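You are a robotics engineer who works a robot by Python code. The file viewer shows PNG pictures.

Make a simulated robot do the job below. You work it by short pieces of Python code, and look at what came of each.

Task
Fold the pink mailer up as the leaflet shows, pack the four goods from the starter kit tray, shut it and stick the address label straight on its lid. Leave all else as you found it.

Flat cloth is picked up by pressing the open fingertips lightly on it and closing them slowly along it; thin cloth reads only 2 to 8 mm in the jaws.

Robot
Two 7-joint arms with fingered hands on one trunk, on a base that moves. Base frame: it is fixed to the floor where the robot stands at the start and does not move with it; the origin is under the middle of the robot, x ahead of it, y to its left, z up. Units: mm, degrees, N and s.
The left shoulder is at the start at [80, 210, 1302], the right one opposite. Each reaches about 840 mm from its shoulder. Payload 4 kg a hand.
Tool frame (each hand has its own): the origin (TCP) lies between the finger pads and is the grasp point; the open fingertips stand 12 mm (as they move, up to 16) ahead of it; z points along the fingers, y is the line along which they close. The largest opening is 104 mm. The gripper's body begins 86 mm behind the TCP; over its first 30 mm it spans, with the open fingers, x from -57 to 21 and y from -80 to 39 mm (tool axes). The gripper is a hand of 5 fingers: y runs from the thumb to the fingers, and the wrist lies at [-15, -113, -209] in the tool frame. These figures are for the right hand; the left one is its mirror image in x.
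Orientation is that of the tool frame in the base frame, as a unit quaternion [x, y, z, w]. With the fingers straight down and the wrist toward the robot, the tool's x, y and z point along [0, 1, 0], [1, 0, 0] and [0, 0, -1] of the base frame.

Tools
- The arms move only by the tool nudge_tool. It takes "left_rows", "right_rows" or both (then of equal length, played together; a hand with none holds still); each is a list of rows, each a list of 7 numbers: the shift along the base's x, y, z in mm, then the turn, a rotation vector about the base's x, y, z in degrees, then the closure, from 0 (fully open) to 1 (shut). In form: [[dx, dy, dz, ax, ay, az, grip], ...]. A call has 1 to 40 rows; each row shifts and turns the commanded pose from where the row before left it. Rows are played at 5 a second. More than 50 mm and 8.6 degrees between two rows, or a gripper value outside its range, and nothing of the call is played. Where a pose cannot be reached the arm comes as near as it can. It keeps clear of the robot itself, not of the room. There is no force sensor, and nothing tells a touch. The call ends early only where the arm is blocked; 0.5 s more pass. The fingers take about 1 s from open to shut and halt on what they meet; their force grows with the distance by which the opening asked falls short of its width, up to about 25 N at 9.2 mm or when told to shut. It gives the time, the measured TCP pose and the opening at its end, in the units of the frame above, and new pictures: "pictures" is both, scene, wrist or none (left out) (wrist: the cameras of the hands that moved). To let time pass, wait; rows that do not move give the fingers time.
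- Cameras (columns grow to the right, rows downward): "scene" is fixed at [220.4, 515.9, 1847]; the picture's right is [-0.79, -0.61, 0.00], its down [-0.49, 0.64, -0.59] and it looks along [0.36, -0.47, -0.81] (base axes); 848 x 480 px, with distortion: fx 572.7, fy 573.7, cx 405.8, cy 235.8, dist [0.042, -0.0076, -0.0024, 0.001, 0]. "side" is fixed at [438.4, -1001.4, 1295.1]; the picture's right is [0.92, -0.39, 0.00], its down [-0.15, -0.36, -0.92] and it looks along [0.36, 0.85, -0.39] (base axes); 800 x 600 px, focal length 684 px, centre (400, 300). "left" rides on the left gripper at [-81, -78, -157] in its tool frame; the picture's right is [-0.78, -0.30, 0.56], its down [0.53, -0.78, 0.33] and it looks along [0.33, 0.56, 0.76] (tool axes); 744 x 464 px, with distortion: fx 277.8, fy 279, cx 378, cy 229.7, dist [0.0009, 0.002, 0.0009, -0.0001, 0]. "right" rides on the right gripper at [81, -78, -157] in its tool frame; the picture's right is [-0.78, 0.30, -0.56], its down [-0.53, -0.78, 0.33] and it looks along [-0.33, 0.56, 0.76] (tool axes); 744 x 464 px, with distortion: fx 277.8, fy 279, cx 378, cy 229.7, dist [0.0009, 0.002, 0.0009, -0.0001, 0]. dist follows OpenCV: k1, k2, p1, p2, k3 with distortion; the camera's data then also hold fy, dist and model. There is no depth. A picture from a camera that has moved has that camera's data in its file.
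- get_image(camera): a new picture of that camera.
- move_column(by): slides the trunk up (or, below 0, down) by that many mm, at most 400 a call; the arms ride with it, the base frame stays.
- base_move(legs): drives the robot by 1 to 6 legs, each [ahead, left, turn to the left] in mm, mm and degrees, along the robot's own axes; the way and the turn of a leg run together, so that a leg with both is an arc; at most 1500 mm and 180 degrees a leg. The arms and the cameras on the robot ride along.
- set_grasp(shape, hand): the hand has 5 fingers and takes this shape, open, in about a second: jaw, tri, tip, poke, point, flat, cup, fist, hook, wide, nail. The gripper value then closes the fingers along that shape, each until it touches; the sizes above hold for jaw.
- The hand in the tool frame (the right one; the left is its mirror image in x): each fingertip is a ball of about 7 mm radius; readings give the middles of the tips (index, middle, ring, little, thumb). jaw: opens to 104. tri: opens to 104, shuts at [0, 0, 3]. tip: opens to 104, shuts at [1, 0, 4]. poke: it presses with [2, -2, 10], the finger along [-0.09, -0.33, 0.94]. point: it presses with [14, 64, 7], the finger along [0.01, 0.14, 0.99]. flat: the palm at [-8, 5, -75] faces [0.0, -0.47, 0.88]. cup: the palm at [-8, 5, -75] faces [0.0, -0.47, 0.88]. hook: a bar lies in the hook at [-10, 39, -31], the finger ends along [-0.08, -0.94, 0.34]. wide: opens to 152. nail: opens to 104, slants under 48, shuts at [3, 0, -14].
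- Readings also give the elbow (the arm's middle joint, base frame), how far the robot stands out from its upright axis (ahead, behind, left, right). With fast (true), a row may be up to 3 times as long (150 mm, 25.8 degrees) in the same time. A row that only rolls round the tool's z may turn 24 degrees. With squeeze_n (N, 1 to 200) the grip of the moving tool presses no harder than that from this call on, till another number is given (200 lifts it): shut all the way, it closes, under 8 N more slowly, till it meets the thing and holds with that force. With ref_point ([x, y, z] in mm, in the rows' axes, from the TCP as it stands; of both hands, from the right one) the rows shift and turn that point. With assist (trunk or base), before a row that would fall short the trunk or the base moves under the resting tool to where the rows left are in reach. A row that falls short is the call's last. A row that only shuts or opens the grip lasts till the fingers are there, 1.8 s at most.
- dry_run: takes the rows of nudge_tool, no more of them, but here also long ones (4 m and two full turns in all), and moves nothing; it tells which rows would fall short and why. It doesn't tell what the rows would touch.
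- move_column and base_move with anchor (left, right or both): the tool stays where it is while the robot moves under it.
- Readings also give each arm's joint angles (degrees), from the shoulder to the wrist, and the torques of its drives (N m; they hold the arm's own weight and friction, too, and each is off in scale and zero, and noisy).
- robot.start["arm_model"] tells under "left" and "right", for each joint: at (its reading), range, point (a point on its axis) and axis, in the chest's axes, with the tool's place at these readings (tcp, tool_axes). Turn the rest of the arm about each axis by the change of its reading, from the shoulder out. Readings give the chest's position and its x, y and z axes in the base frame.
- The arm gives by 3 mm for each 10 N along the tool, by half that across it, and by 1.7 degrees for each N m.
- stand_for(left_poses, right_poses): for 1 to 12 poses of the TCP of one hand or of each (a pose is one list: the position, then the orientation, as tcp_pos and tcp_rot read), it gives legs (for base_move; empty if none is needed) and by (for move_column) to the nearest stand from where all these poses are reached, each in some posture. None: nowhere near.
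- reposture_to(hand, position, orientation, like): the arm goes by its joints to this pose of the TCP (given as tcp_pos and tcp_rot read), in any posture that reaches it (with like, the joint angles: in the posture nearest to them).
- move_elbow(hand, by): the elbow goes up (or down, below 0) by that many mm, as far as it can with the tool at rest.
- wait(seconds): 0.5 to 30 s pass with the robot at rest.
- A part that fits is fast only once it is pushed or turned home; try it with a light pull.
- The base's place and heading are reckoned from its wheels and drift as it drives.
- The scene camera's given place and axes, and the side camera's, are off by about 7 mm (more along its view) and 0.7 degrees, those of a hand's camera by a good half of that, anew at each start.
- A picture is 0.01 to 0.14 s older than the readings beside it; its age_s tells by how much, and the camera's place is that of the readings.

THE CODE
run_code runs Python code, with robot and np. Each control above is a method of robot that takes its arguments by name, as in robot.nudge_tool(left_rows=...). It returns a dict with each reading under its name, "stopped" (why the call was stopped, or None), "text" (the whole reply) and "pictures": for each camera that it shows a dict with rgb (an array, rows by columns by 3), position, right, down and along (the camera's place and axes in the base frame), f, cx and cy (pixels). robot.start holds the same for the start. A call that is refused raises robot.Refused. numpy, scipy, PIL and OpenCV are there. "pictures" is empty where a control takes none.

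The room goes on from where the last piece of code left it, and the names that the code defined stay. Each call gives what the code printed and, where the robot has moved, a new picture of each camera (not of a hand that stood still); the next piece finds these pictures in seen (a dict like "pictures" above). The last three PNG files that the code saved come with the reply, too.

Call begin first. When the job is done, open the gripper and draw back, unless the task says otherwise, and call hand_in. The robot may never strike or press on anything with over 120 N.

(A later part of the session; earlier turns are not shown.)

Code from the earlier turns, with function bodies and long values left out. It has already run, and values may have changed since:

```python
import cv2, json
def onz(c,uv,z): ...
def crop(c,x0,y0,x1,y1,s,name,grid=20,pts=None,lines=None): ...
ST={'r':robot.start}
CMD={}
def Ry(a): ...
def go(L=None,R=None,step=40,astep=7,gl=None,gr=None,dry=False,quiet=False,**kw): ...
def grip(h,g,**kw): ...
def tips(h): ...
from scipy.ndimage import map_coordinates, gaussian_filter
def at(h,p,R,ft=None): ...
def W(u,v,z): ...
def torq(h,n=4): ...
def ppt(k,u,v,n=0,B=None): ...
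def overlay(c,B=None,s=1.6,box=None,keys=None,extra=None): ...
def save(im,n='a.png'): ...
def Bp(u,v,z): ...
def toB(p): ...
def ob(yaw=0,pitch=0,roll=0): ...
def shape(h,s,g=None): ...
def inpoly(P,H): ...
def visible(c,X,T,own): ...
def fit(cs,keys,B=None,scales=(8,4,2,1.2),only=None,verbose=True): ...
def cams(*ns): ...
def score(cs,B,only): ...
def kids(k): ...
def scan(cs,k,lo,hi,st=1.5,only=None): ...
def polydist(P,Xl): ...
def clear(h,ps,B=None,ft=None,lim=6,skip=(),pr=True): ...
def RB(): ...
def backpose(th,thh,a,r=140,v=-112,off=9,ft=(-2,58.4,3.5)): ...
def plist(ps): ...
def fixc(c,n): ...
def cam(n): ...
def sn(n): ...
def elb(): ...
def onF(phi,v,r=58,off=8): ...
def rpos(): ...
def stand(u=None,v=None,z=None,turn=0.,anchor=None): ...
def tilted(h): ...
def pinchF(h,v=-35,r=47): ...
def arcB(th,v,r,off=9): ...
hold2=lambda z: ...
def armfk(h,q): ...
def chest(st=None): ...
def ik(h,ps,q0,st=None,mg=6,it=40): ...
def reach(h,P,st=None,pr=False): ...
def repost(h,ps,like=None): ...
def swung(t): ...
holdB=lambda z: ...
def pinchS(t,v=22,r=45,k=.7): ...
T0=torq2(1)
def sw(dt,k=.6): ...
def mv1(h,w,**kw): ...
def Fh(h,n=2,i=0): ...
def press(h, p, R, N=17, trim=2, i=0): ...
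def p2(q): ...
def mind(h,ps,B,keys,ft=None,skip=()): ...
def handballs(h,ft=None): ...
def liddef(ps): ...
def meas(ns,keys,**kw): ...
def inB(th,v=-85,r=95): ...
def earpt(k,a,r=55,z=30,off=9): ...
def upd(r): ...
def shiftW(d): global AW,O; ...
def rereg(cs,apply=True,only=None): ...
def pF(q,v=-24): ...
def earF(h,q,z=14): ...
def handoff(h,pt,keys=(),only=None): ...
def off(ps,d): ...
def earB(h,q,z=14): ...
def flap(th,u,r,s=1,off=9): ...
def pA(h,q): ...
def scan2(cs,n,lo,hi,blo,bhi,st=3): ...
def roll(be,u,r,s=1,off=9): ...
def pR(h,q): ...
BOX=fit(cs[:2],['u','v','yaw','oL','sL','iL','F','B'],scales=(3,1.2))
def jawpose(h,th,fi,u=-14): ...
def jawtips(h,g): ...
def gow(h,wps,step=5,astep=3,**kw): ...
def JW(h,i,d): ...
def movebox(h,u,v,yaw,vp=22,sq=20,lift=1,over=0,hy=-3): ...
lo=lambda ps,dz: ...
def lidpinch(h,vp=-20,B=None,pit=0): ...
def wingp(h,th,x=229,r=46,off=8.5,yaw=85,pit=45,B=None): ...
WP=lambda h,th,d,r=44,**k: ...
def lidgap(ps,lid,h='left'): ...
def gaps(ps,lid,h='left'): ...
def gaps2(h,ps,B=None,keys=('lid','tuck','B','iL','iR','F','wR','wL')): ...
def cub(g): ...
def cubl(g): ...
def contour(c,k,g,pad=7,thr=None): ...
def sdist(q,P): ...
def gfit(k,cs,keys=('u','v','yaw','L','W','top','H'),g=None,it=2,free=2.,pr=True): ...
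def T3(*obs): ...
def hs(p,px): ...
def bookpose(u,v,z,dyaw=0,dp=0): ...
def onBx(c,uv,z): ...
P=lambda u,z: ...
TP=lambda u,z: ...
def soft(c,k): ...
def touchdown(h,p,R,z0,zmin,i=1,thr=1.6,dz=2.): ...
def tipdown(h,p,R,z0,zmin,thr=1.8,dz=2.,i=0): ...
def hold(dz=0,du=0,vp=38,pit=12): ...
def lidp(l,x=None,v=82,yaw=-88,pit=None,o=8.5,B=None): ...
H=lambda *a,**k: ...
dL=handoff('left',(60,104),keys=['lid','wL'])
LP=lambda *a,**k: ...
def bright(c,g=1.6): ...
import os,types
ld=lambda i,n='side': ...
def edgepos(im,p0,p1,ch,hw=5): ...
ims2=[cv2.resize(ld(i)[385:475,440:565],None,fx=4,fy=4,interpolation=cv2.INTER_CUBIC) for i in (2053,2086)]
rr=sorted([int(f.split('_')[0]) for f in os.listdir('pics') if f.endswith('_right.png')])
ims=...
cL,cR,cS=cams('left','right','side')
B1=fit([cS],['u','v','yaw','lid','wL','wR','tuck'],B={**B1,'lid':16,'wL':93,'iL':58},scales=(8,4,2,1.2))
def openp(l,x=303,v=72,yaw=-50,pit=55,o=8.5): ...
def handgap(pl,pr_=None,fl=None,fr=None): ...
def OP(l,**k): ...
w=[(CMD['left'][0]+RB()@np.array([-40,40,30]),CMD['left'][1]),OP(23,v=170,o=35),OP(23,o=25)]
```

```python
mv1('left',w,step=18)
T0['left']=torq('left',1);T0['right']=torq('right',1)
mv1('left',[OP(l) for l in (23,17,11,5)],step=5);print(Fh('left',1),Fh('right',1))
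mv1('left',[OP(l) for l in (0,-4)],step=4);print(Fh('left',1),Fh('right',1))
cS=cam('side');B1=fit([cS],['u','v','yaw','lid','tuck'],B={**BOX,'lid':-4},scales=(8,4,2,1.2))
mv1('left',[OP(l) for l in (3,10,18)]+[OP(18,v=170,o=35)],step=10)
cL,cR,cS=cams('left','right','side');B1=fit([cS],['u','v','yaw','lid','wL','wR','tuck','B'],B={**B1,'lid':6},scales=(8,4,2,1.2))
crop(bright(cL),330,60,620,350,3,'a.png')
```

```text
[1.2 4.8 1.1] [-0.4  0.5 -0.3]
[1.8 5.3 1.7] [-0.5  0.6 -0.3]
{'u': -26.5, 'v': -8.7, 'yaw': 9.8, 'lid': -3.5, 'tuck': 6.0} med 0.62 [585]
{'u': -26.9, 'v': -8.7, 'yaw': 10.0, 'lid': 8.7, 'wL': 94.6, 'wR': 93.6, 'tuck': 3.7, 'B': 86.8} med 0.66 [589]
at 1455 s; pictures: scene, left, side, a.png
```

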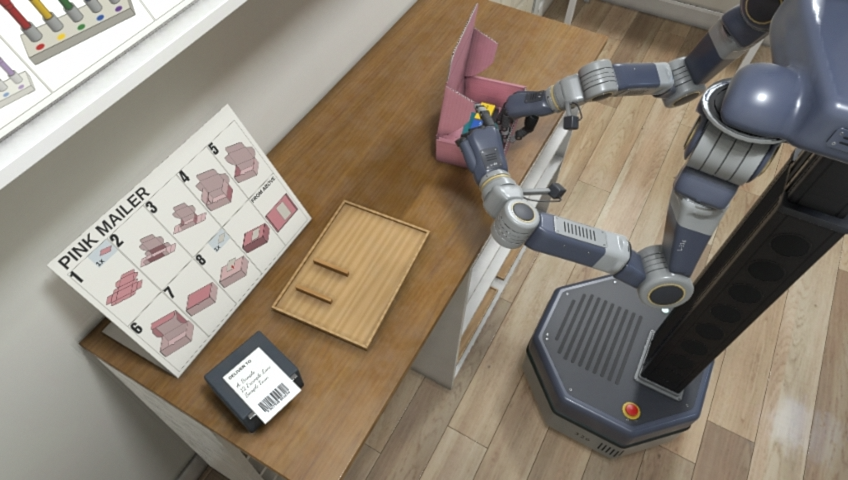

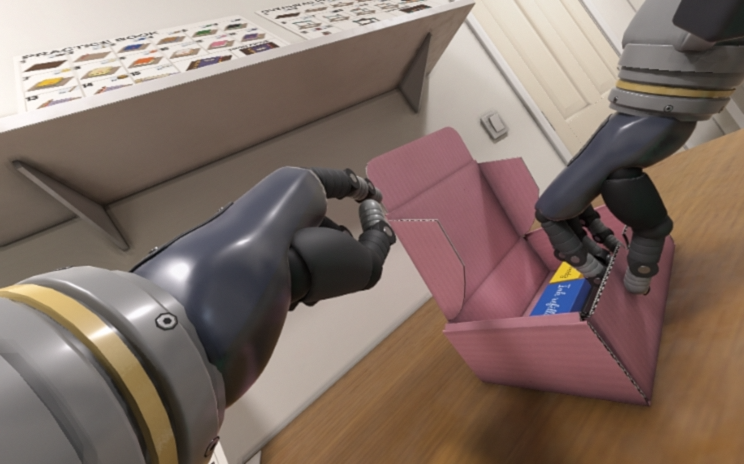

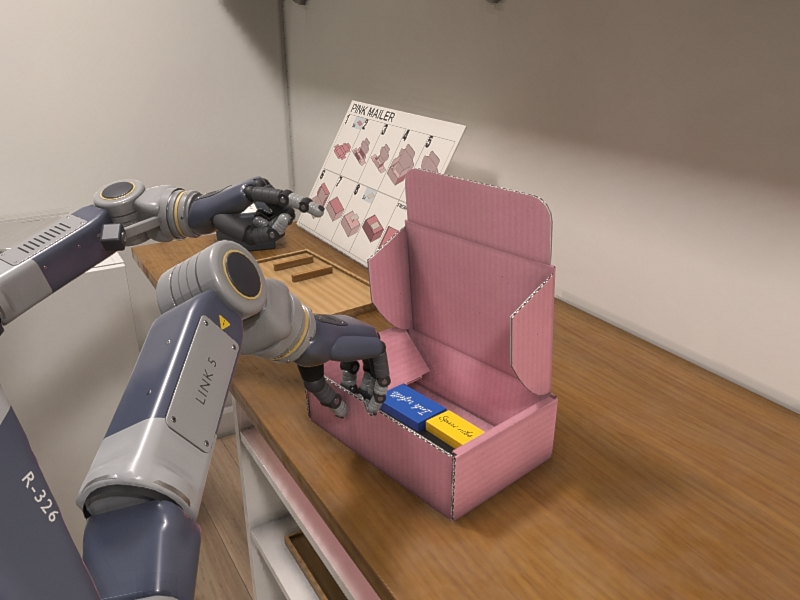

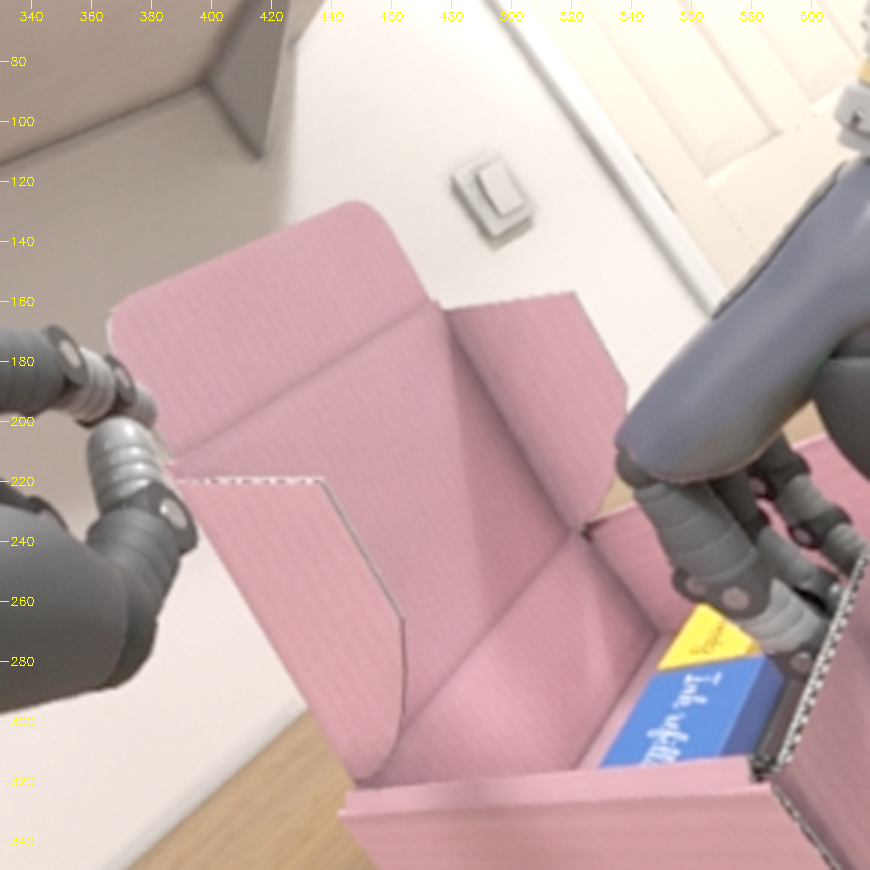

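```python
BOX.update(lid=8.7,B=87,tuck=3)
grip('right',.62,squeeze_n=200)
p,R=CMD['right']
mv1('right',[(p+[0,0,45],R),(p+RB()@np.array([-25,-20,70]),R)],step=12)
mv1('right',[(Bp(-75,-130,150),ob(35,15))],step=25)
cL,cR,cS=cams('left','right','side')
B2=fit([cR],['u','v','yaw','z','lid','wL','F','B','oL','sL','iL'],B={**BOX,'iL':55,'sL':80},scales=(8,4,2,1.2))
save(overlay(bright(cR),B2,s=3.4,box=(200,0,480,280)),'a.png');crop(bright(cR),220,40,420,240,5,'b.png');crop(bright(cS),290,300,480,440,5,'c.png')
```

```text
right width 40.3 [[5.1, 27.4, 4.2], [-11.3, 26.8, 3.6], [-27.9, 27.6, 0.0], [-42.8, 29.4, -13.4], [0.0, -28.1, 3.3]]
{'u': -27.4, 'v': -6.5, 'yaw': 9.9, 'z': 1.4, 'lid': 11.4, 'wL': 93.1, 'F': 88.0, 'B': 84.8, 'oL': 83.9, 'sL': 58.0, 'iL': 76.6} med 0.58 [520]
at 1461 s; pictures: scene, right, side, a.png, b.png, c.png
```

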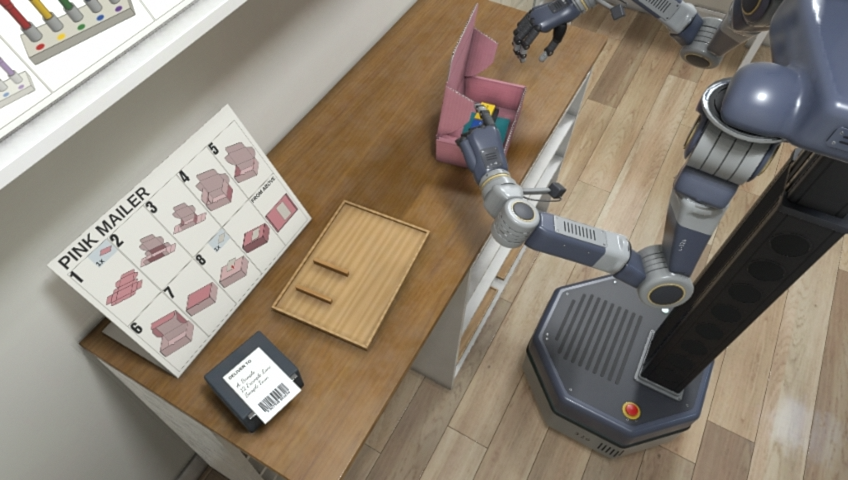

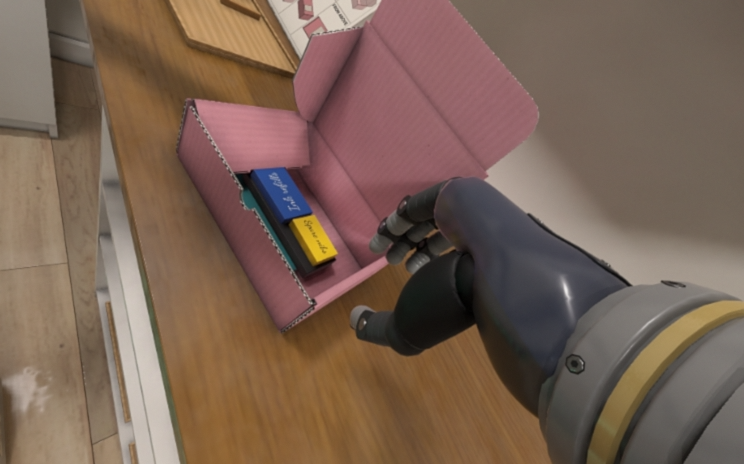

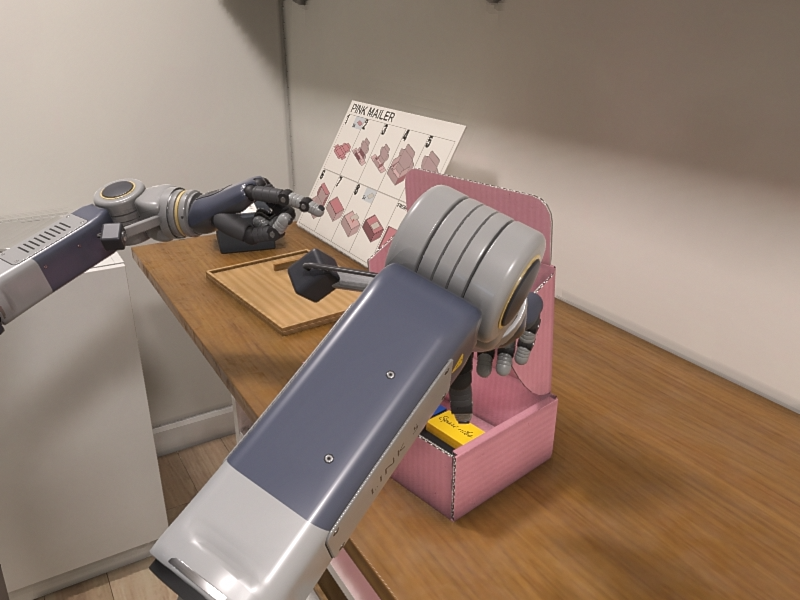

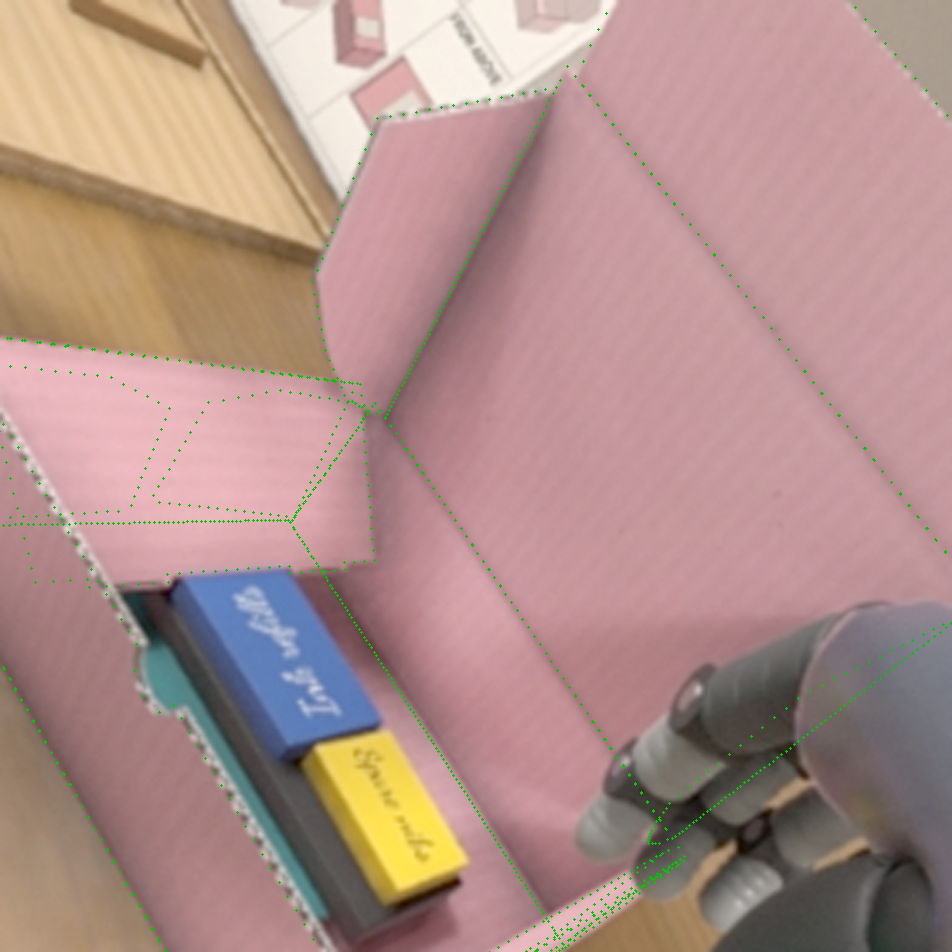

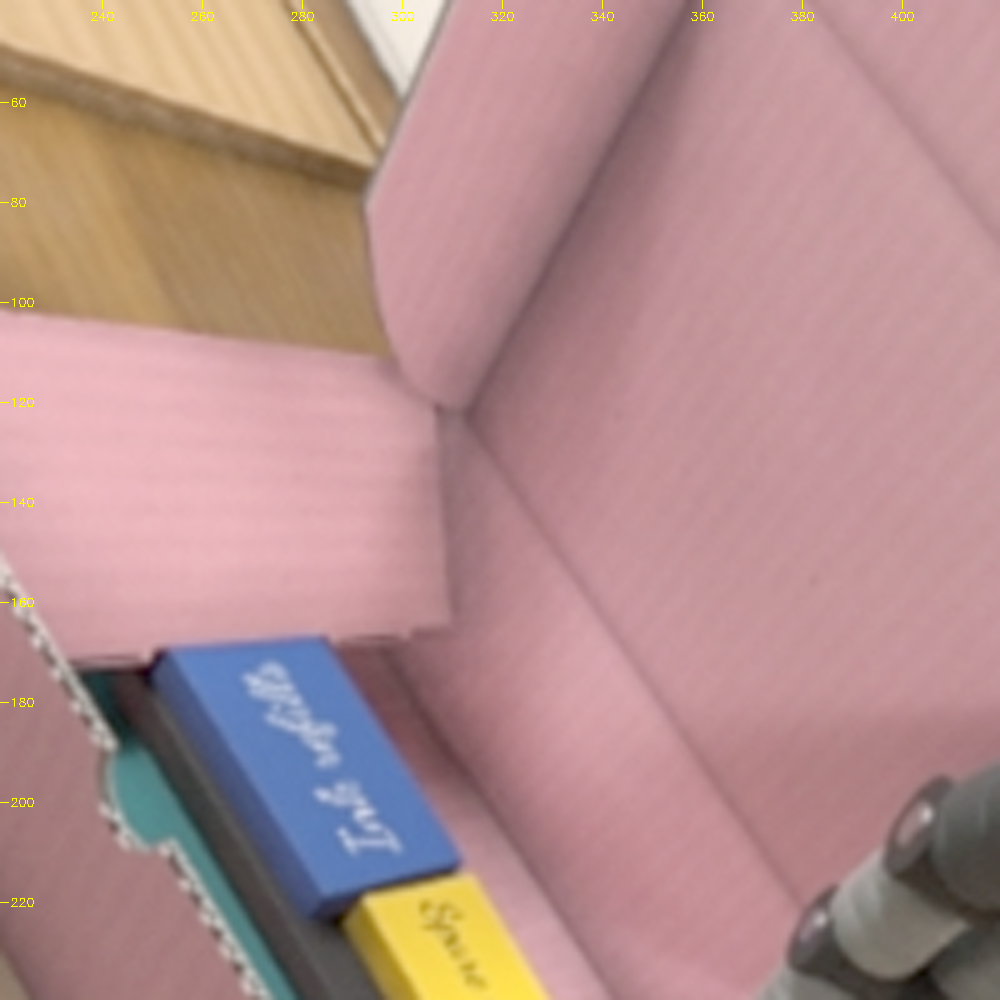

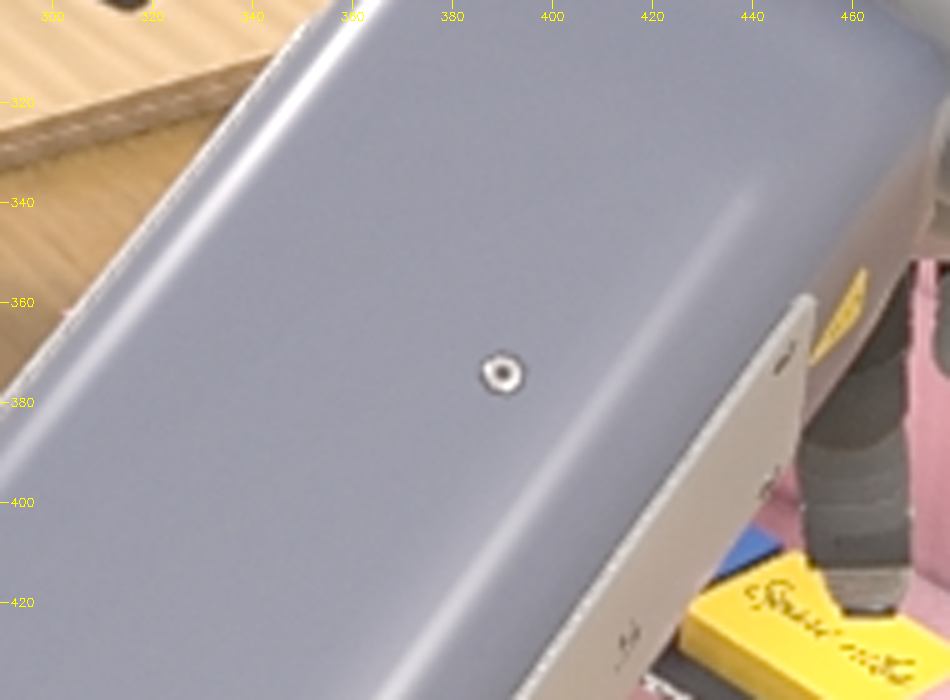

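```python
BOX.update(u=-27,v=-8,yaw=9.9,lid=10.5,B=85.5,F=88.5,oL=84,sL=58,iL=77)
dRR=ppt('base',0,0,B=B2)-ppt('base',0,0)
f=lambda uv,z: toB(onz(cR,uv,W(0,0,z)[2]+dRR[2])-dRR).round(1)
crop(bright(cR),270,200,360,290,9,'a.png')
print('ink',[f(uv,30) for uv in [(253,169),(285,167),(312,212),(285,221)]])
shape('left','jaw',.45)
def jp(th,fi,u=-30,rl=15):
    ps,g=jawpose('left',th,fi,u)
    c=Bp(u,(th[0]+fi[0])/2,(th[1]+fi[1])/2);Q=RB()@Ry(-rl)@RB().T
    return (c+Q@(ps[0]-c),Q@ps[1]),g
JQ=[((132,85),(66,90),84,58,77),((131,50),(67,56),84,58,77),((128,44),(70,46),85,62,82),((125,37),(75,40),87,68,84),((122,31),(84.5,32.5),89,76,86),((121,28),(92.5,29),90,83,88),((121,27),(98.5,27),90,90,90)]
for rl,u in ((10,-34),(18,-30),(25,-26)):
  print(rl,u)
  for q in JQ:
    ps,g=jp(q[0],q[1],u,rl);print('  ',round(g,2),clear('left',ps,{**BOX,'oL':q[2],'sL':q[3],'iL':q[4]},ft=jawtips('left',g),lim=7,pr=False))
```

```text
ink [array([-16.9,  64.2,  30. ]), array([28.8, 64. , 30. ]), array([26. , -8.6, 30. ]), array([-17.2, -11.4,  30. ])]
left jaw 56.7 [[-6.7, 35.9, 3.6], [10.7, 35.8, 4.4], [27.5, 35.7, -0.2], [43.2, 37.6, -12.0], [0.1, -36.0, 2.9]]
10 -34
   0.5 wL/palm:3
   0.52 wL/palm:3 oL/thumbD:4 iL/indexD:5 iL/middleD:7
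   0.58 eFL/thumbD:6 wL/palm:3 oL/thumbD:2 iL/indexD:4 iL/middleD:5
   0.66 eFL/thumbD:3 wL/palm:4 oL/thumbD:1 iL/indexD:3 iL/middleD:5
   0.78 eFL/thumbD:0 wL/palm:5 oL/thumbD:-1 iL/indexD:0 iL/middleD:1 iL/ringD:4
   0.87 eFL/thumbD:-1 wL/palm:6 oL/thumbD:-1 iL/indexD:-2 iL/middleD:-1 iL/ringD:1 iL/littleD:4
   0.93 eFL/thumbD:-1 wL/palm:6 oL/thumbD:-1 iL/middleD:0 iL/indexD:0 iL/ringD:1 iL/littleD:3 iL/thumbD:7
18 -30
   0.5 
   0.52 oL/thumbD:4 iL/indexD:4
   0.58 eFL/thumbD:6 oL/thumbD:2 iL/indexD:3 iL/middleD:6
   0.66 eFL/thumbD:3 oL/thumbD:1 iL/indexD:3 iL/middleD:5
   0.78 eFL/thumbD:0 oL/thumbD:-1 iL/indexD:-1 iL/middleD:1 iL/ringD:5
   0.87 eFL/thumbD:-1 oL/thumbD:-1 iL/indexD:-2 iL/middleD:-1 iL/ringD:1 iL/littleD:5
   0.93 eFL/thumbD:-1 oL/thumbD:-1 iL/middleD:0 iL/indexD:0 iL/ringD:1 iL/littleD:3 iL/thumbD:7
25 -26
   0.5 
   0.52 oL/thumbD:3 iL/indexD:3
   0.58 eFL/thumbD:6 oL/thumbD:2 iL/indexD:3
   0.66 eFL/thumbD:3 oL/thumbD:1 iL/indexD:2 iL/middleD:6
   0.78 eFL/thumbD:0 oL/thumbD:-1 iL/indexD:-1 iL/middleD:1 iL/ringD:6
   0.87 eFL/thumbD:-1 oL/thumbD:-1 iL/indexD:-2 iL/middleD:-1 iL/ringD:2 iL/littleD:6
   0.93 eFL/thumbD:-1 oL/thumbD:-1 iL/indexD:0 iL/middleD:0 iL/ringD:1 iL/littleD:3 iL/thumbD:7
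at 1464 s; pictures: scene, left, side, a.png
```

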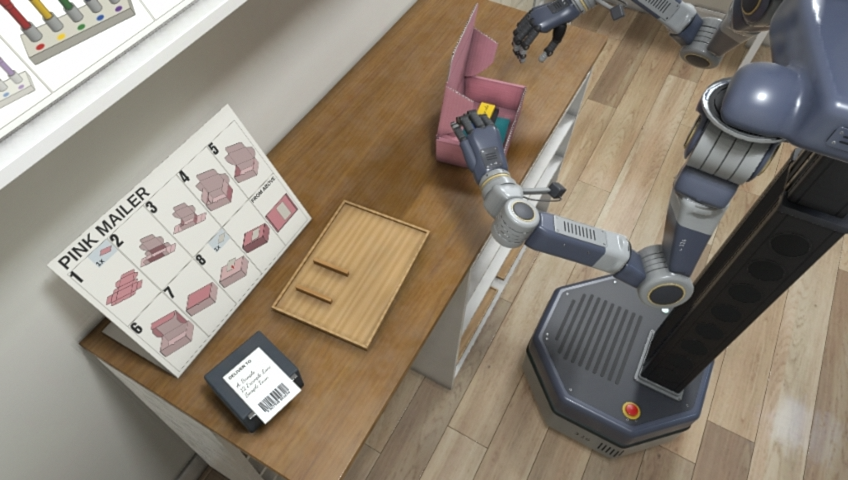

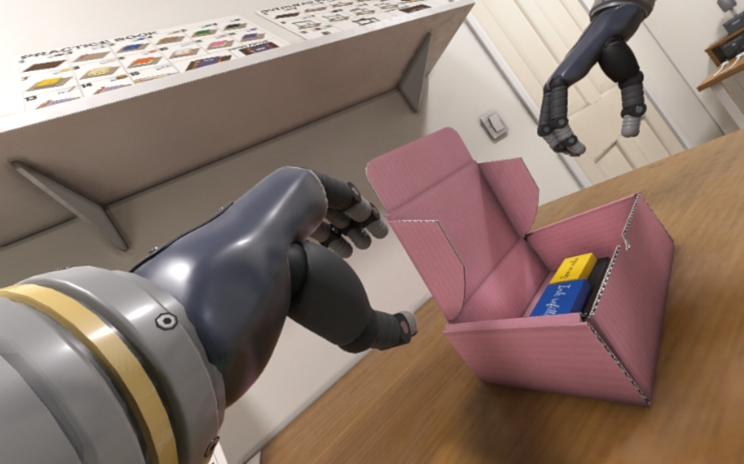

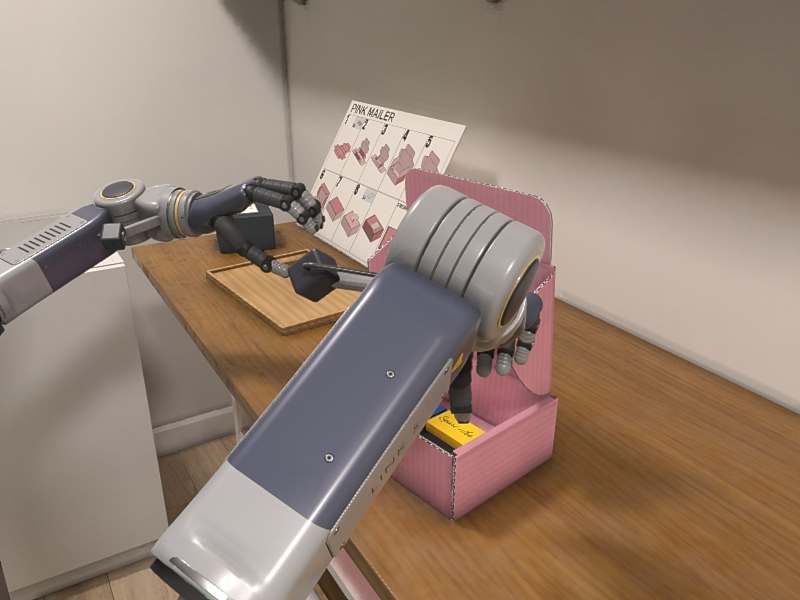

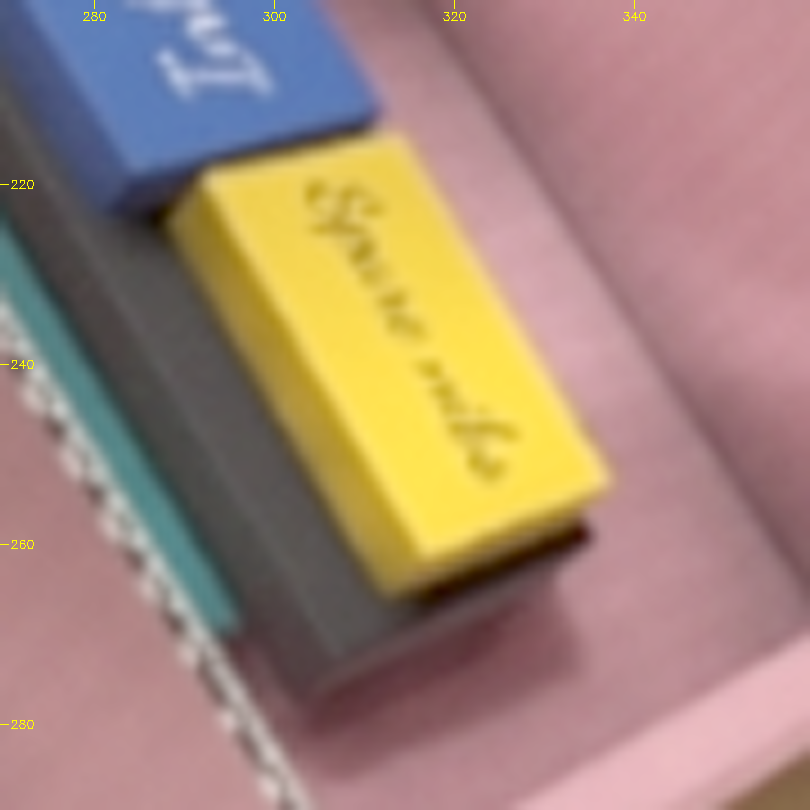

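```python
print('pens top',[f(uv,19) for uv in [(308.5,272.5),(335.5,258.5)]],'pens bottom',f((303,278),8))
print('book',f((295.5,269.5),8))
print('nibs',[f(uv,31) for uv in [(316.5,261.5),(337.5,253),(292,218.5),(313.5,214.5)]])
print('wall edge',toB(ppt('iL',0,261.3,B={**B2})-dRR))
```

```text
pens top [array([-18.4, -75.1,  19. ]), array([ 27.5, -73.6,  19. ])] pens bottom [-20.5 -76.    8. ]
book [-23.2 -63.3   8. ]
nibs [array([-10.3, -70. ,  31. ]), array([ 24. , -70.9,  31. ]), array([ -7.5, -11. ,  31. ]), array([ 24.9, -12.9,  31. ])]
wall edge [ 0.  62.3 34.2]
at 1464 s; pictures: none, as the robot has not moved
```

```python
ps,g=jp((132,85),(66,90),-28,20)
up=(ps[0]+ps[1]@np.array([0,0,-45]),ps[1]);up2=(up[0]+RB()@np.array([-40,40,25]),ps[1])
for p in (up2,up): print(clear('left',p,BOX,lim=10,pr=False),handgap(p))
mv1('left',[up2,up],step=20);grip('left',g,squeeze_n=22)
mv1('left',ps,step=10)
dL=handoff('left',(-20,110),keys=['oL','sL','iL','lid']);elb()
print(toB(tips('left')).round(0))
```

```text
middleP-indexP 183
 middleP-indexM 140
left width 51.3 [[-6.4, 33.2, 4.3], [10.5, 33.0, 4.1], [27.2, 32.9, -0.2], [43.0, 35.3, -12.6], [0.5, -33.5, 2.6]]
{'u': -29.7, 'v': -8.4, 'yaw': 9.8, 'z': -5.5, 'oL': 85.5, 'sL': 59.8, 'iL': 72.1, 'lid': 9.4} med 0.69 [513]
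offset left [-2.5  0.1 -6.5]
elbows W [-363.9  389.5  181. ] [-419.3 -369.1  162.6] q [ 46.  44. -74. 100.  60. -65. -50.] [ 62.  41. -64. 107.  64. -72. -24.]
[[-34.  67.  88.]
 [-18.  67.  94.]
 [ -4.  67. 104.]
 [  6.  66. 121.]
 [-28. 133.  87.]]
at 1469 s; pictures: scene, left, side
```

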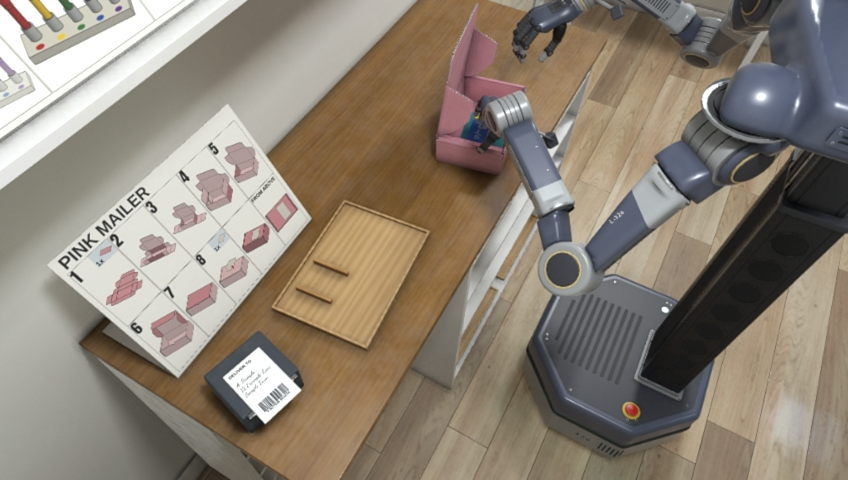

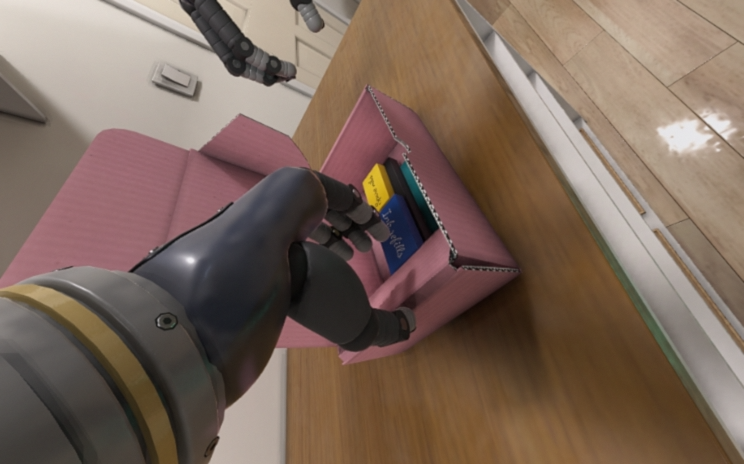

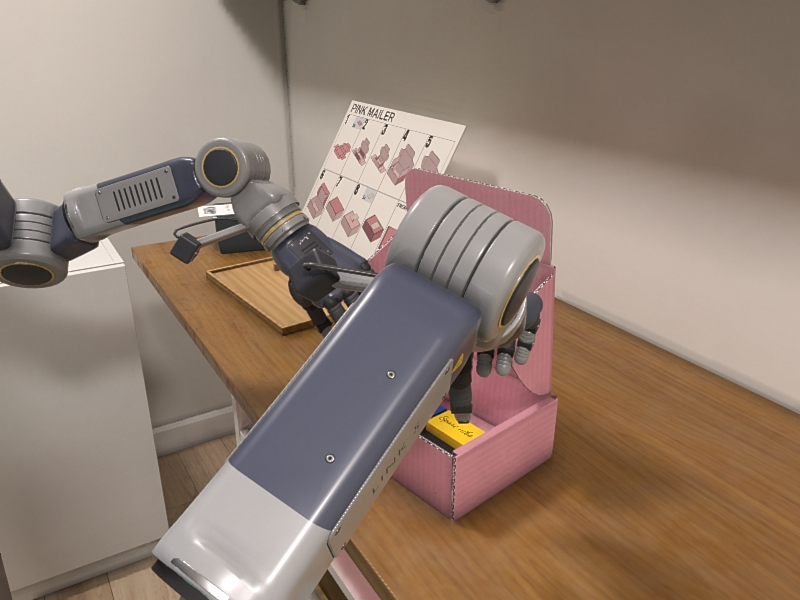

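```python
def JJ(th,fi,dz=-2):
    ps,g=jp(th,fi,-28,20);return (ps[0]+dL*[1,1,0]+[0,0,dz],ps[1]),g
gow('left',[JJ((131,50),(67,56)),JJ((129,44),(71,46)),JJ((127,37),(77,40))],step=3,astep=2)
print(toB(tips('left')).round(0))
cL,cR=cams('left','right');crop(bright(cR),170,60,370,260,4.5,'a.png');crop(bright(cL),330,120,560,360,4,'b.png')
```

```text
[[-36.  77.  38.]
 [-20.  78.  43.]
 [ -6.  79.  52.]
 [  4.  78.  69.]
 [-29. 126.  38.]]
at 1474 s; pictures: scene, left, side, a.png, b.png
```

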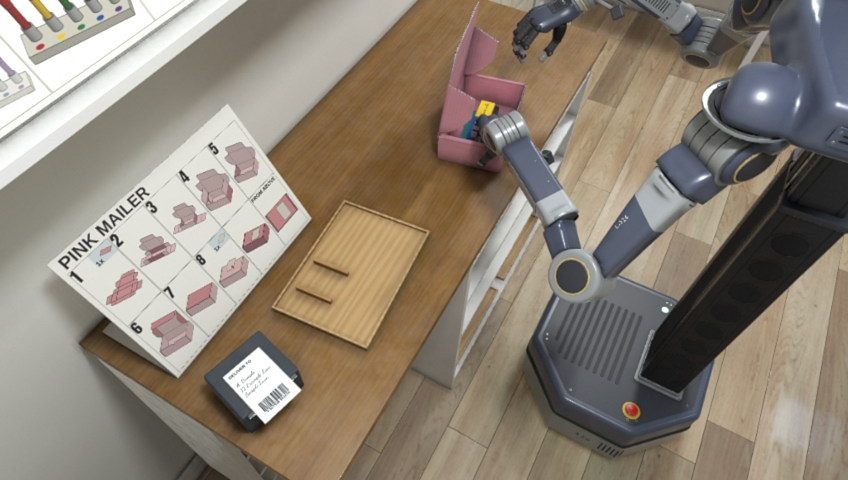

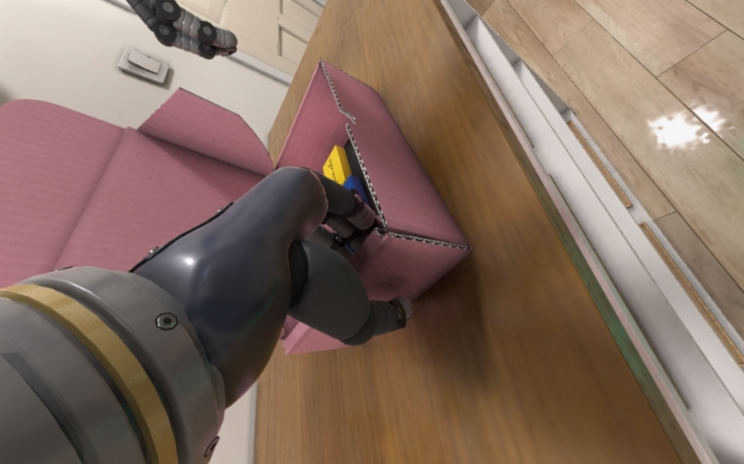

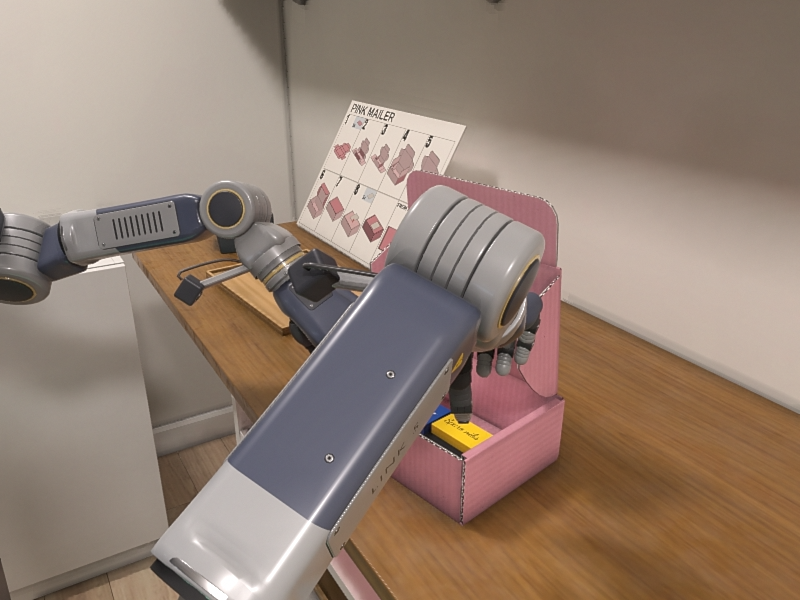

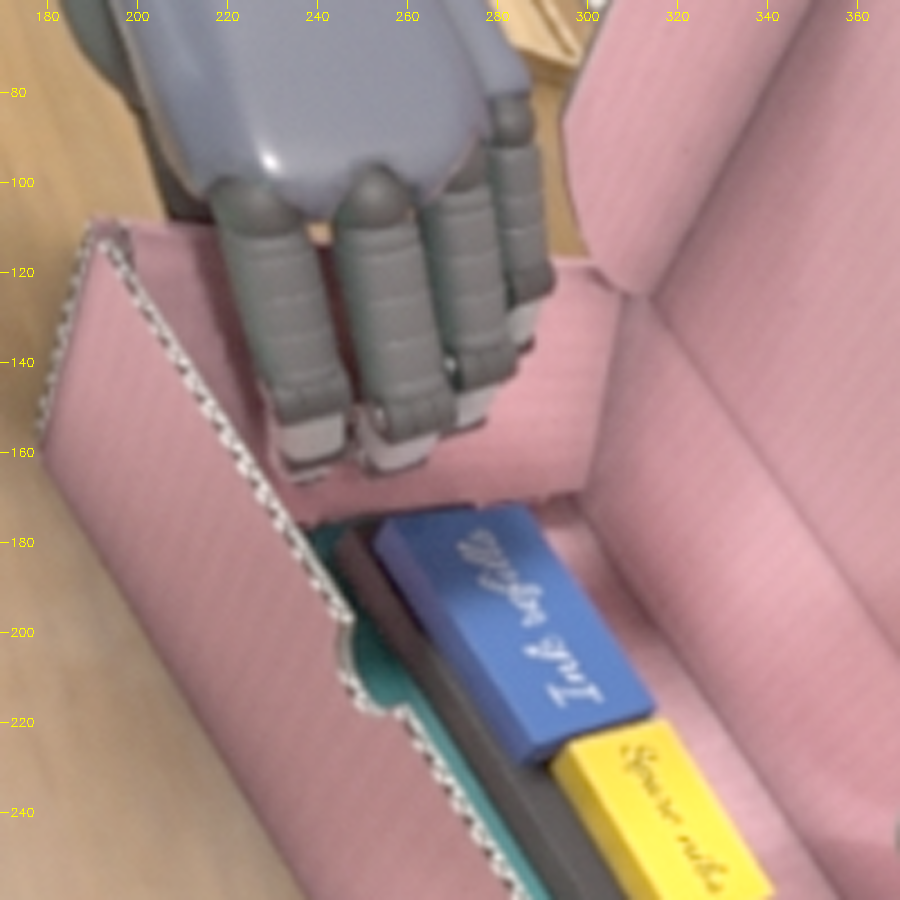

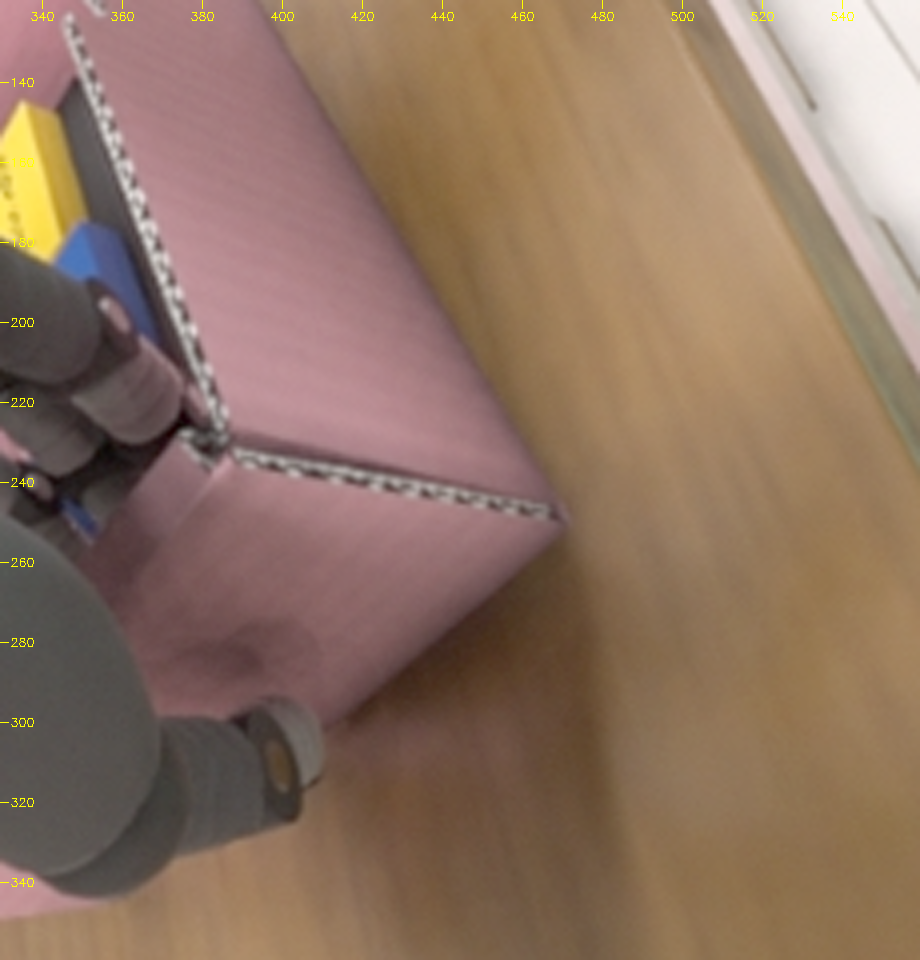

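```python
cS=cam('side')
B3=fit([cR],['u','v','yaw','lid','B','oL','sL','iL'],B={**B2,'v':B2['v']-10,'oL':89,'sL':70,'iL':80},scales=(6,3,1.2))
B4=fit([cL],['u','v','yaw','z','lid','oL'],B={**B3,'u':-29,'v':B3['v']-2,'z':-5},scales=(6,3,1.2))
save(overlay(bright(cR),B3,s=4.5,box=(170,60,370,260)),'a.png');save(overlay(bright(cL),B4,s=3,box=(260,50,500,370)),'b.png')
print(np.round([toB(t) for t in tips('left')]))
```

```text
{'u': -26.4, 'v': -14.1, 'yaw': 12.0, 'lid': 19.3, 'B': 79.6, 'oL': 90.3, 'sL': 61.7, 'iL': 90.7} med 0.65 [443]
{'u': -28.7, 'v': -13.6, 'yaw': 10.9, 'z': -6.9, 'lid': 21.1, 'oL': 87.6} med 0.73 [425]
[[-36.  77.  38.]
 [-20.  78.  43.]
 [ -6.  79.  52.]
 [  4.  78.  69.]
 [-29. 126.  38.]]
at 1474 s; pictures: a.png, b.png
```

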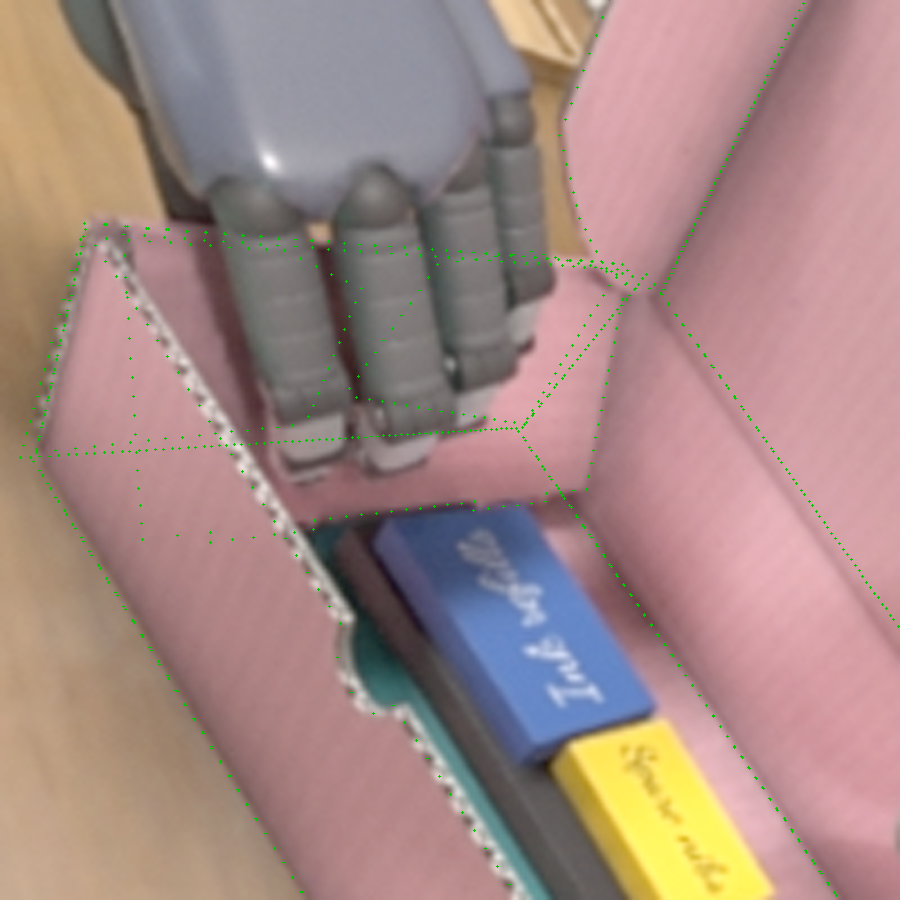

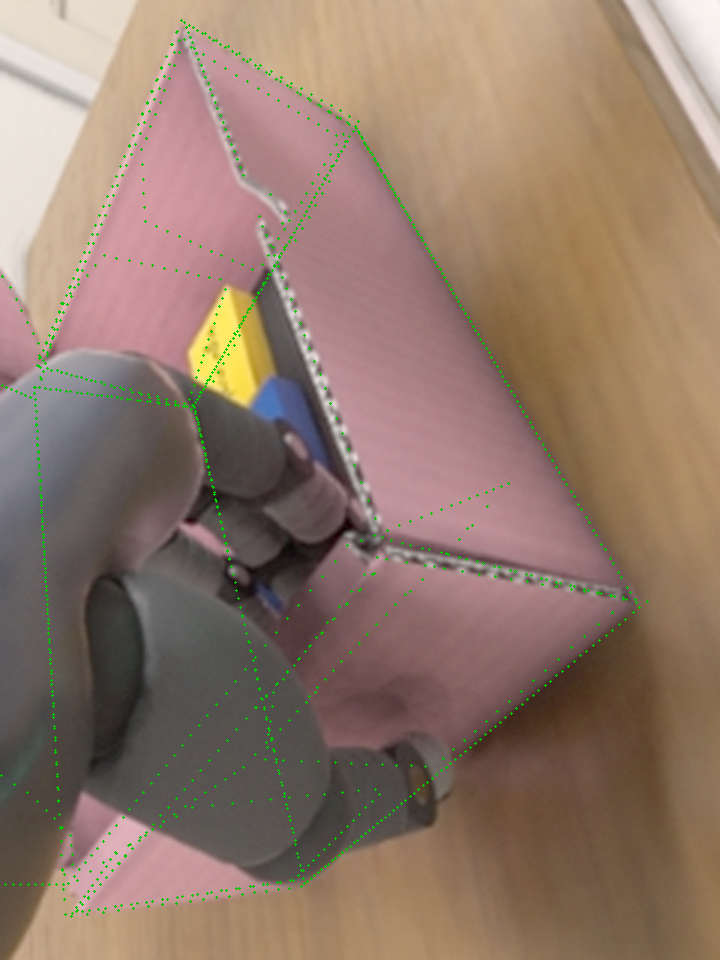

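```python
BOX.update(u=-26.5,v=-13.7,yaw=11.2,B=87,lid=9)
gow('left',[JJ((125,34),(86,35)),JJ((122.5,30),(89,31)),JJ((121,28),(93,29))],step=2,astep=2)
print(toB(tips('left')).round(0),ST['r']['left_width'])
cL,cR=cams('left','right');crop(bright(cR),170,60,370,260,4.5,'a.png');crop(bright(cL),330,120,560,360,4,'b.png')
```

```text
[[-37.  89.  29.]
 [-21.  88.  34.]
 [ -7.  90.  44.]
 [  4.  90.  60.]
 [-32. 109.  33.]] 17.1
at 1476 s; pictures: scene, left, side, a.png, b.png
```

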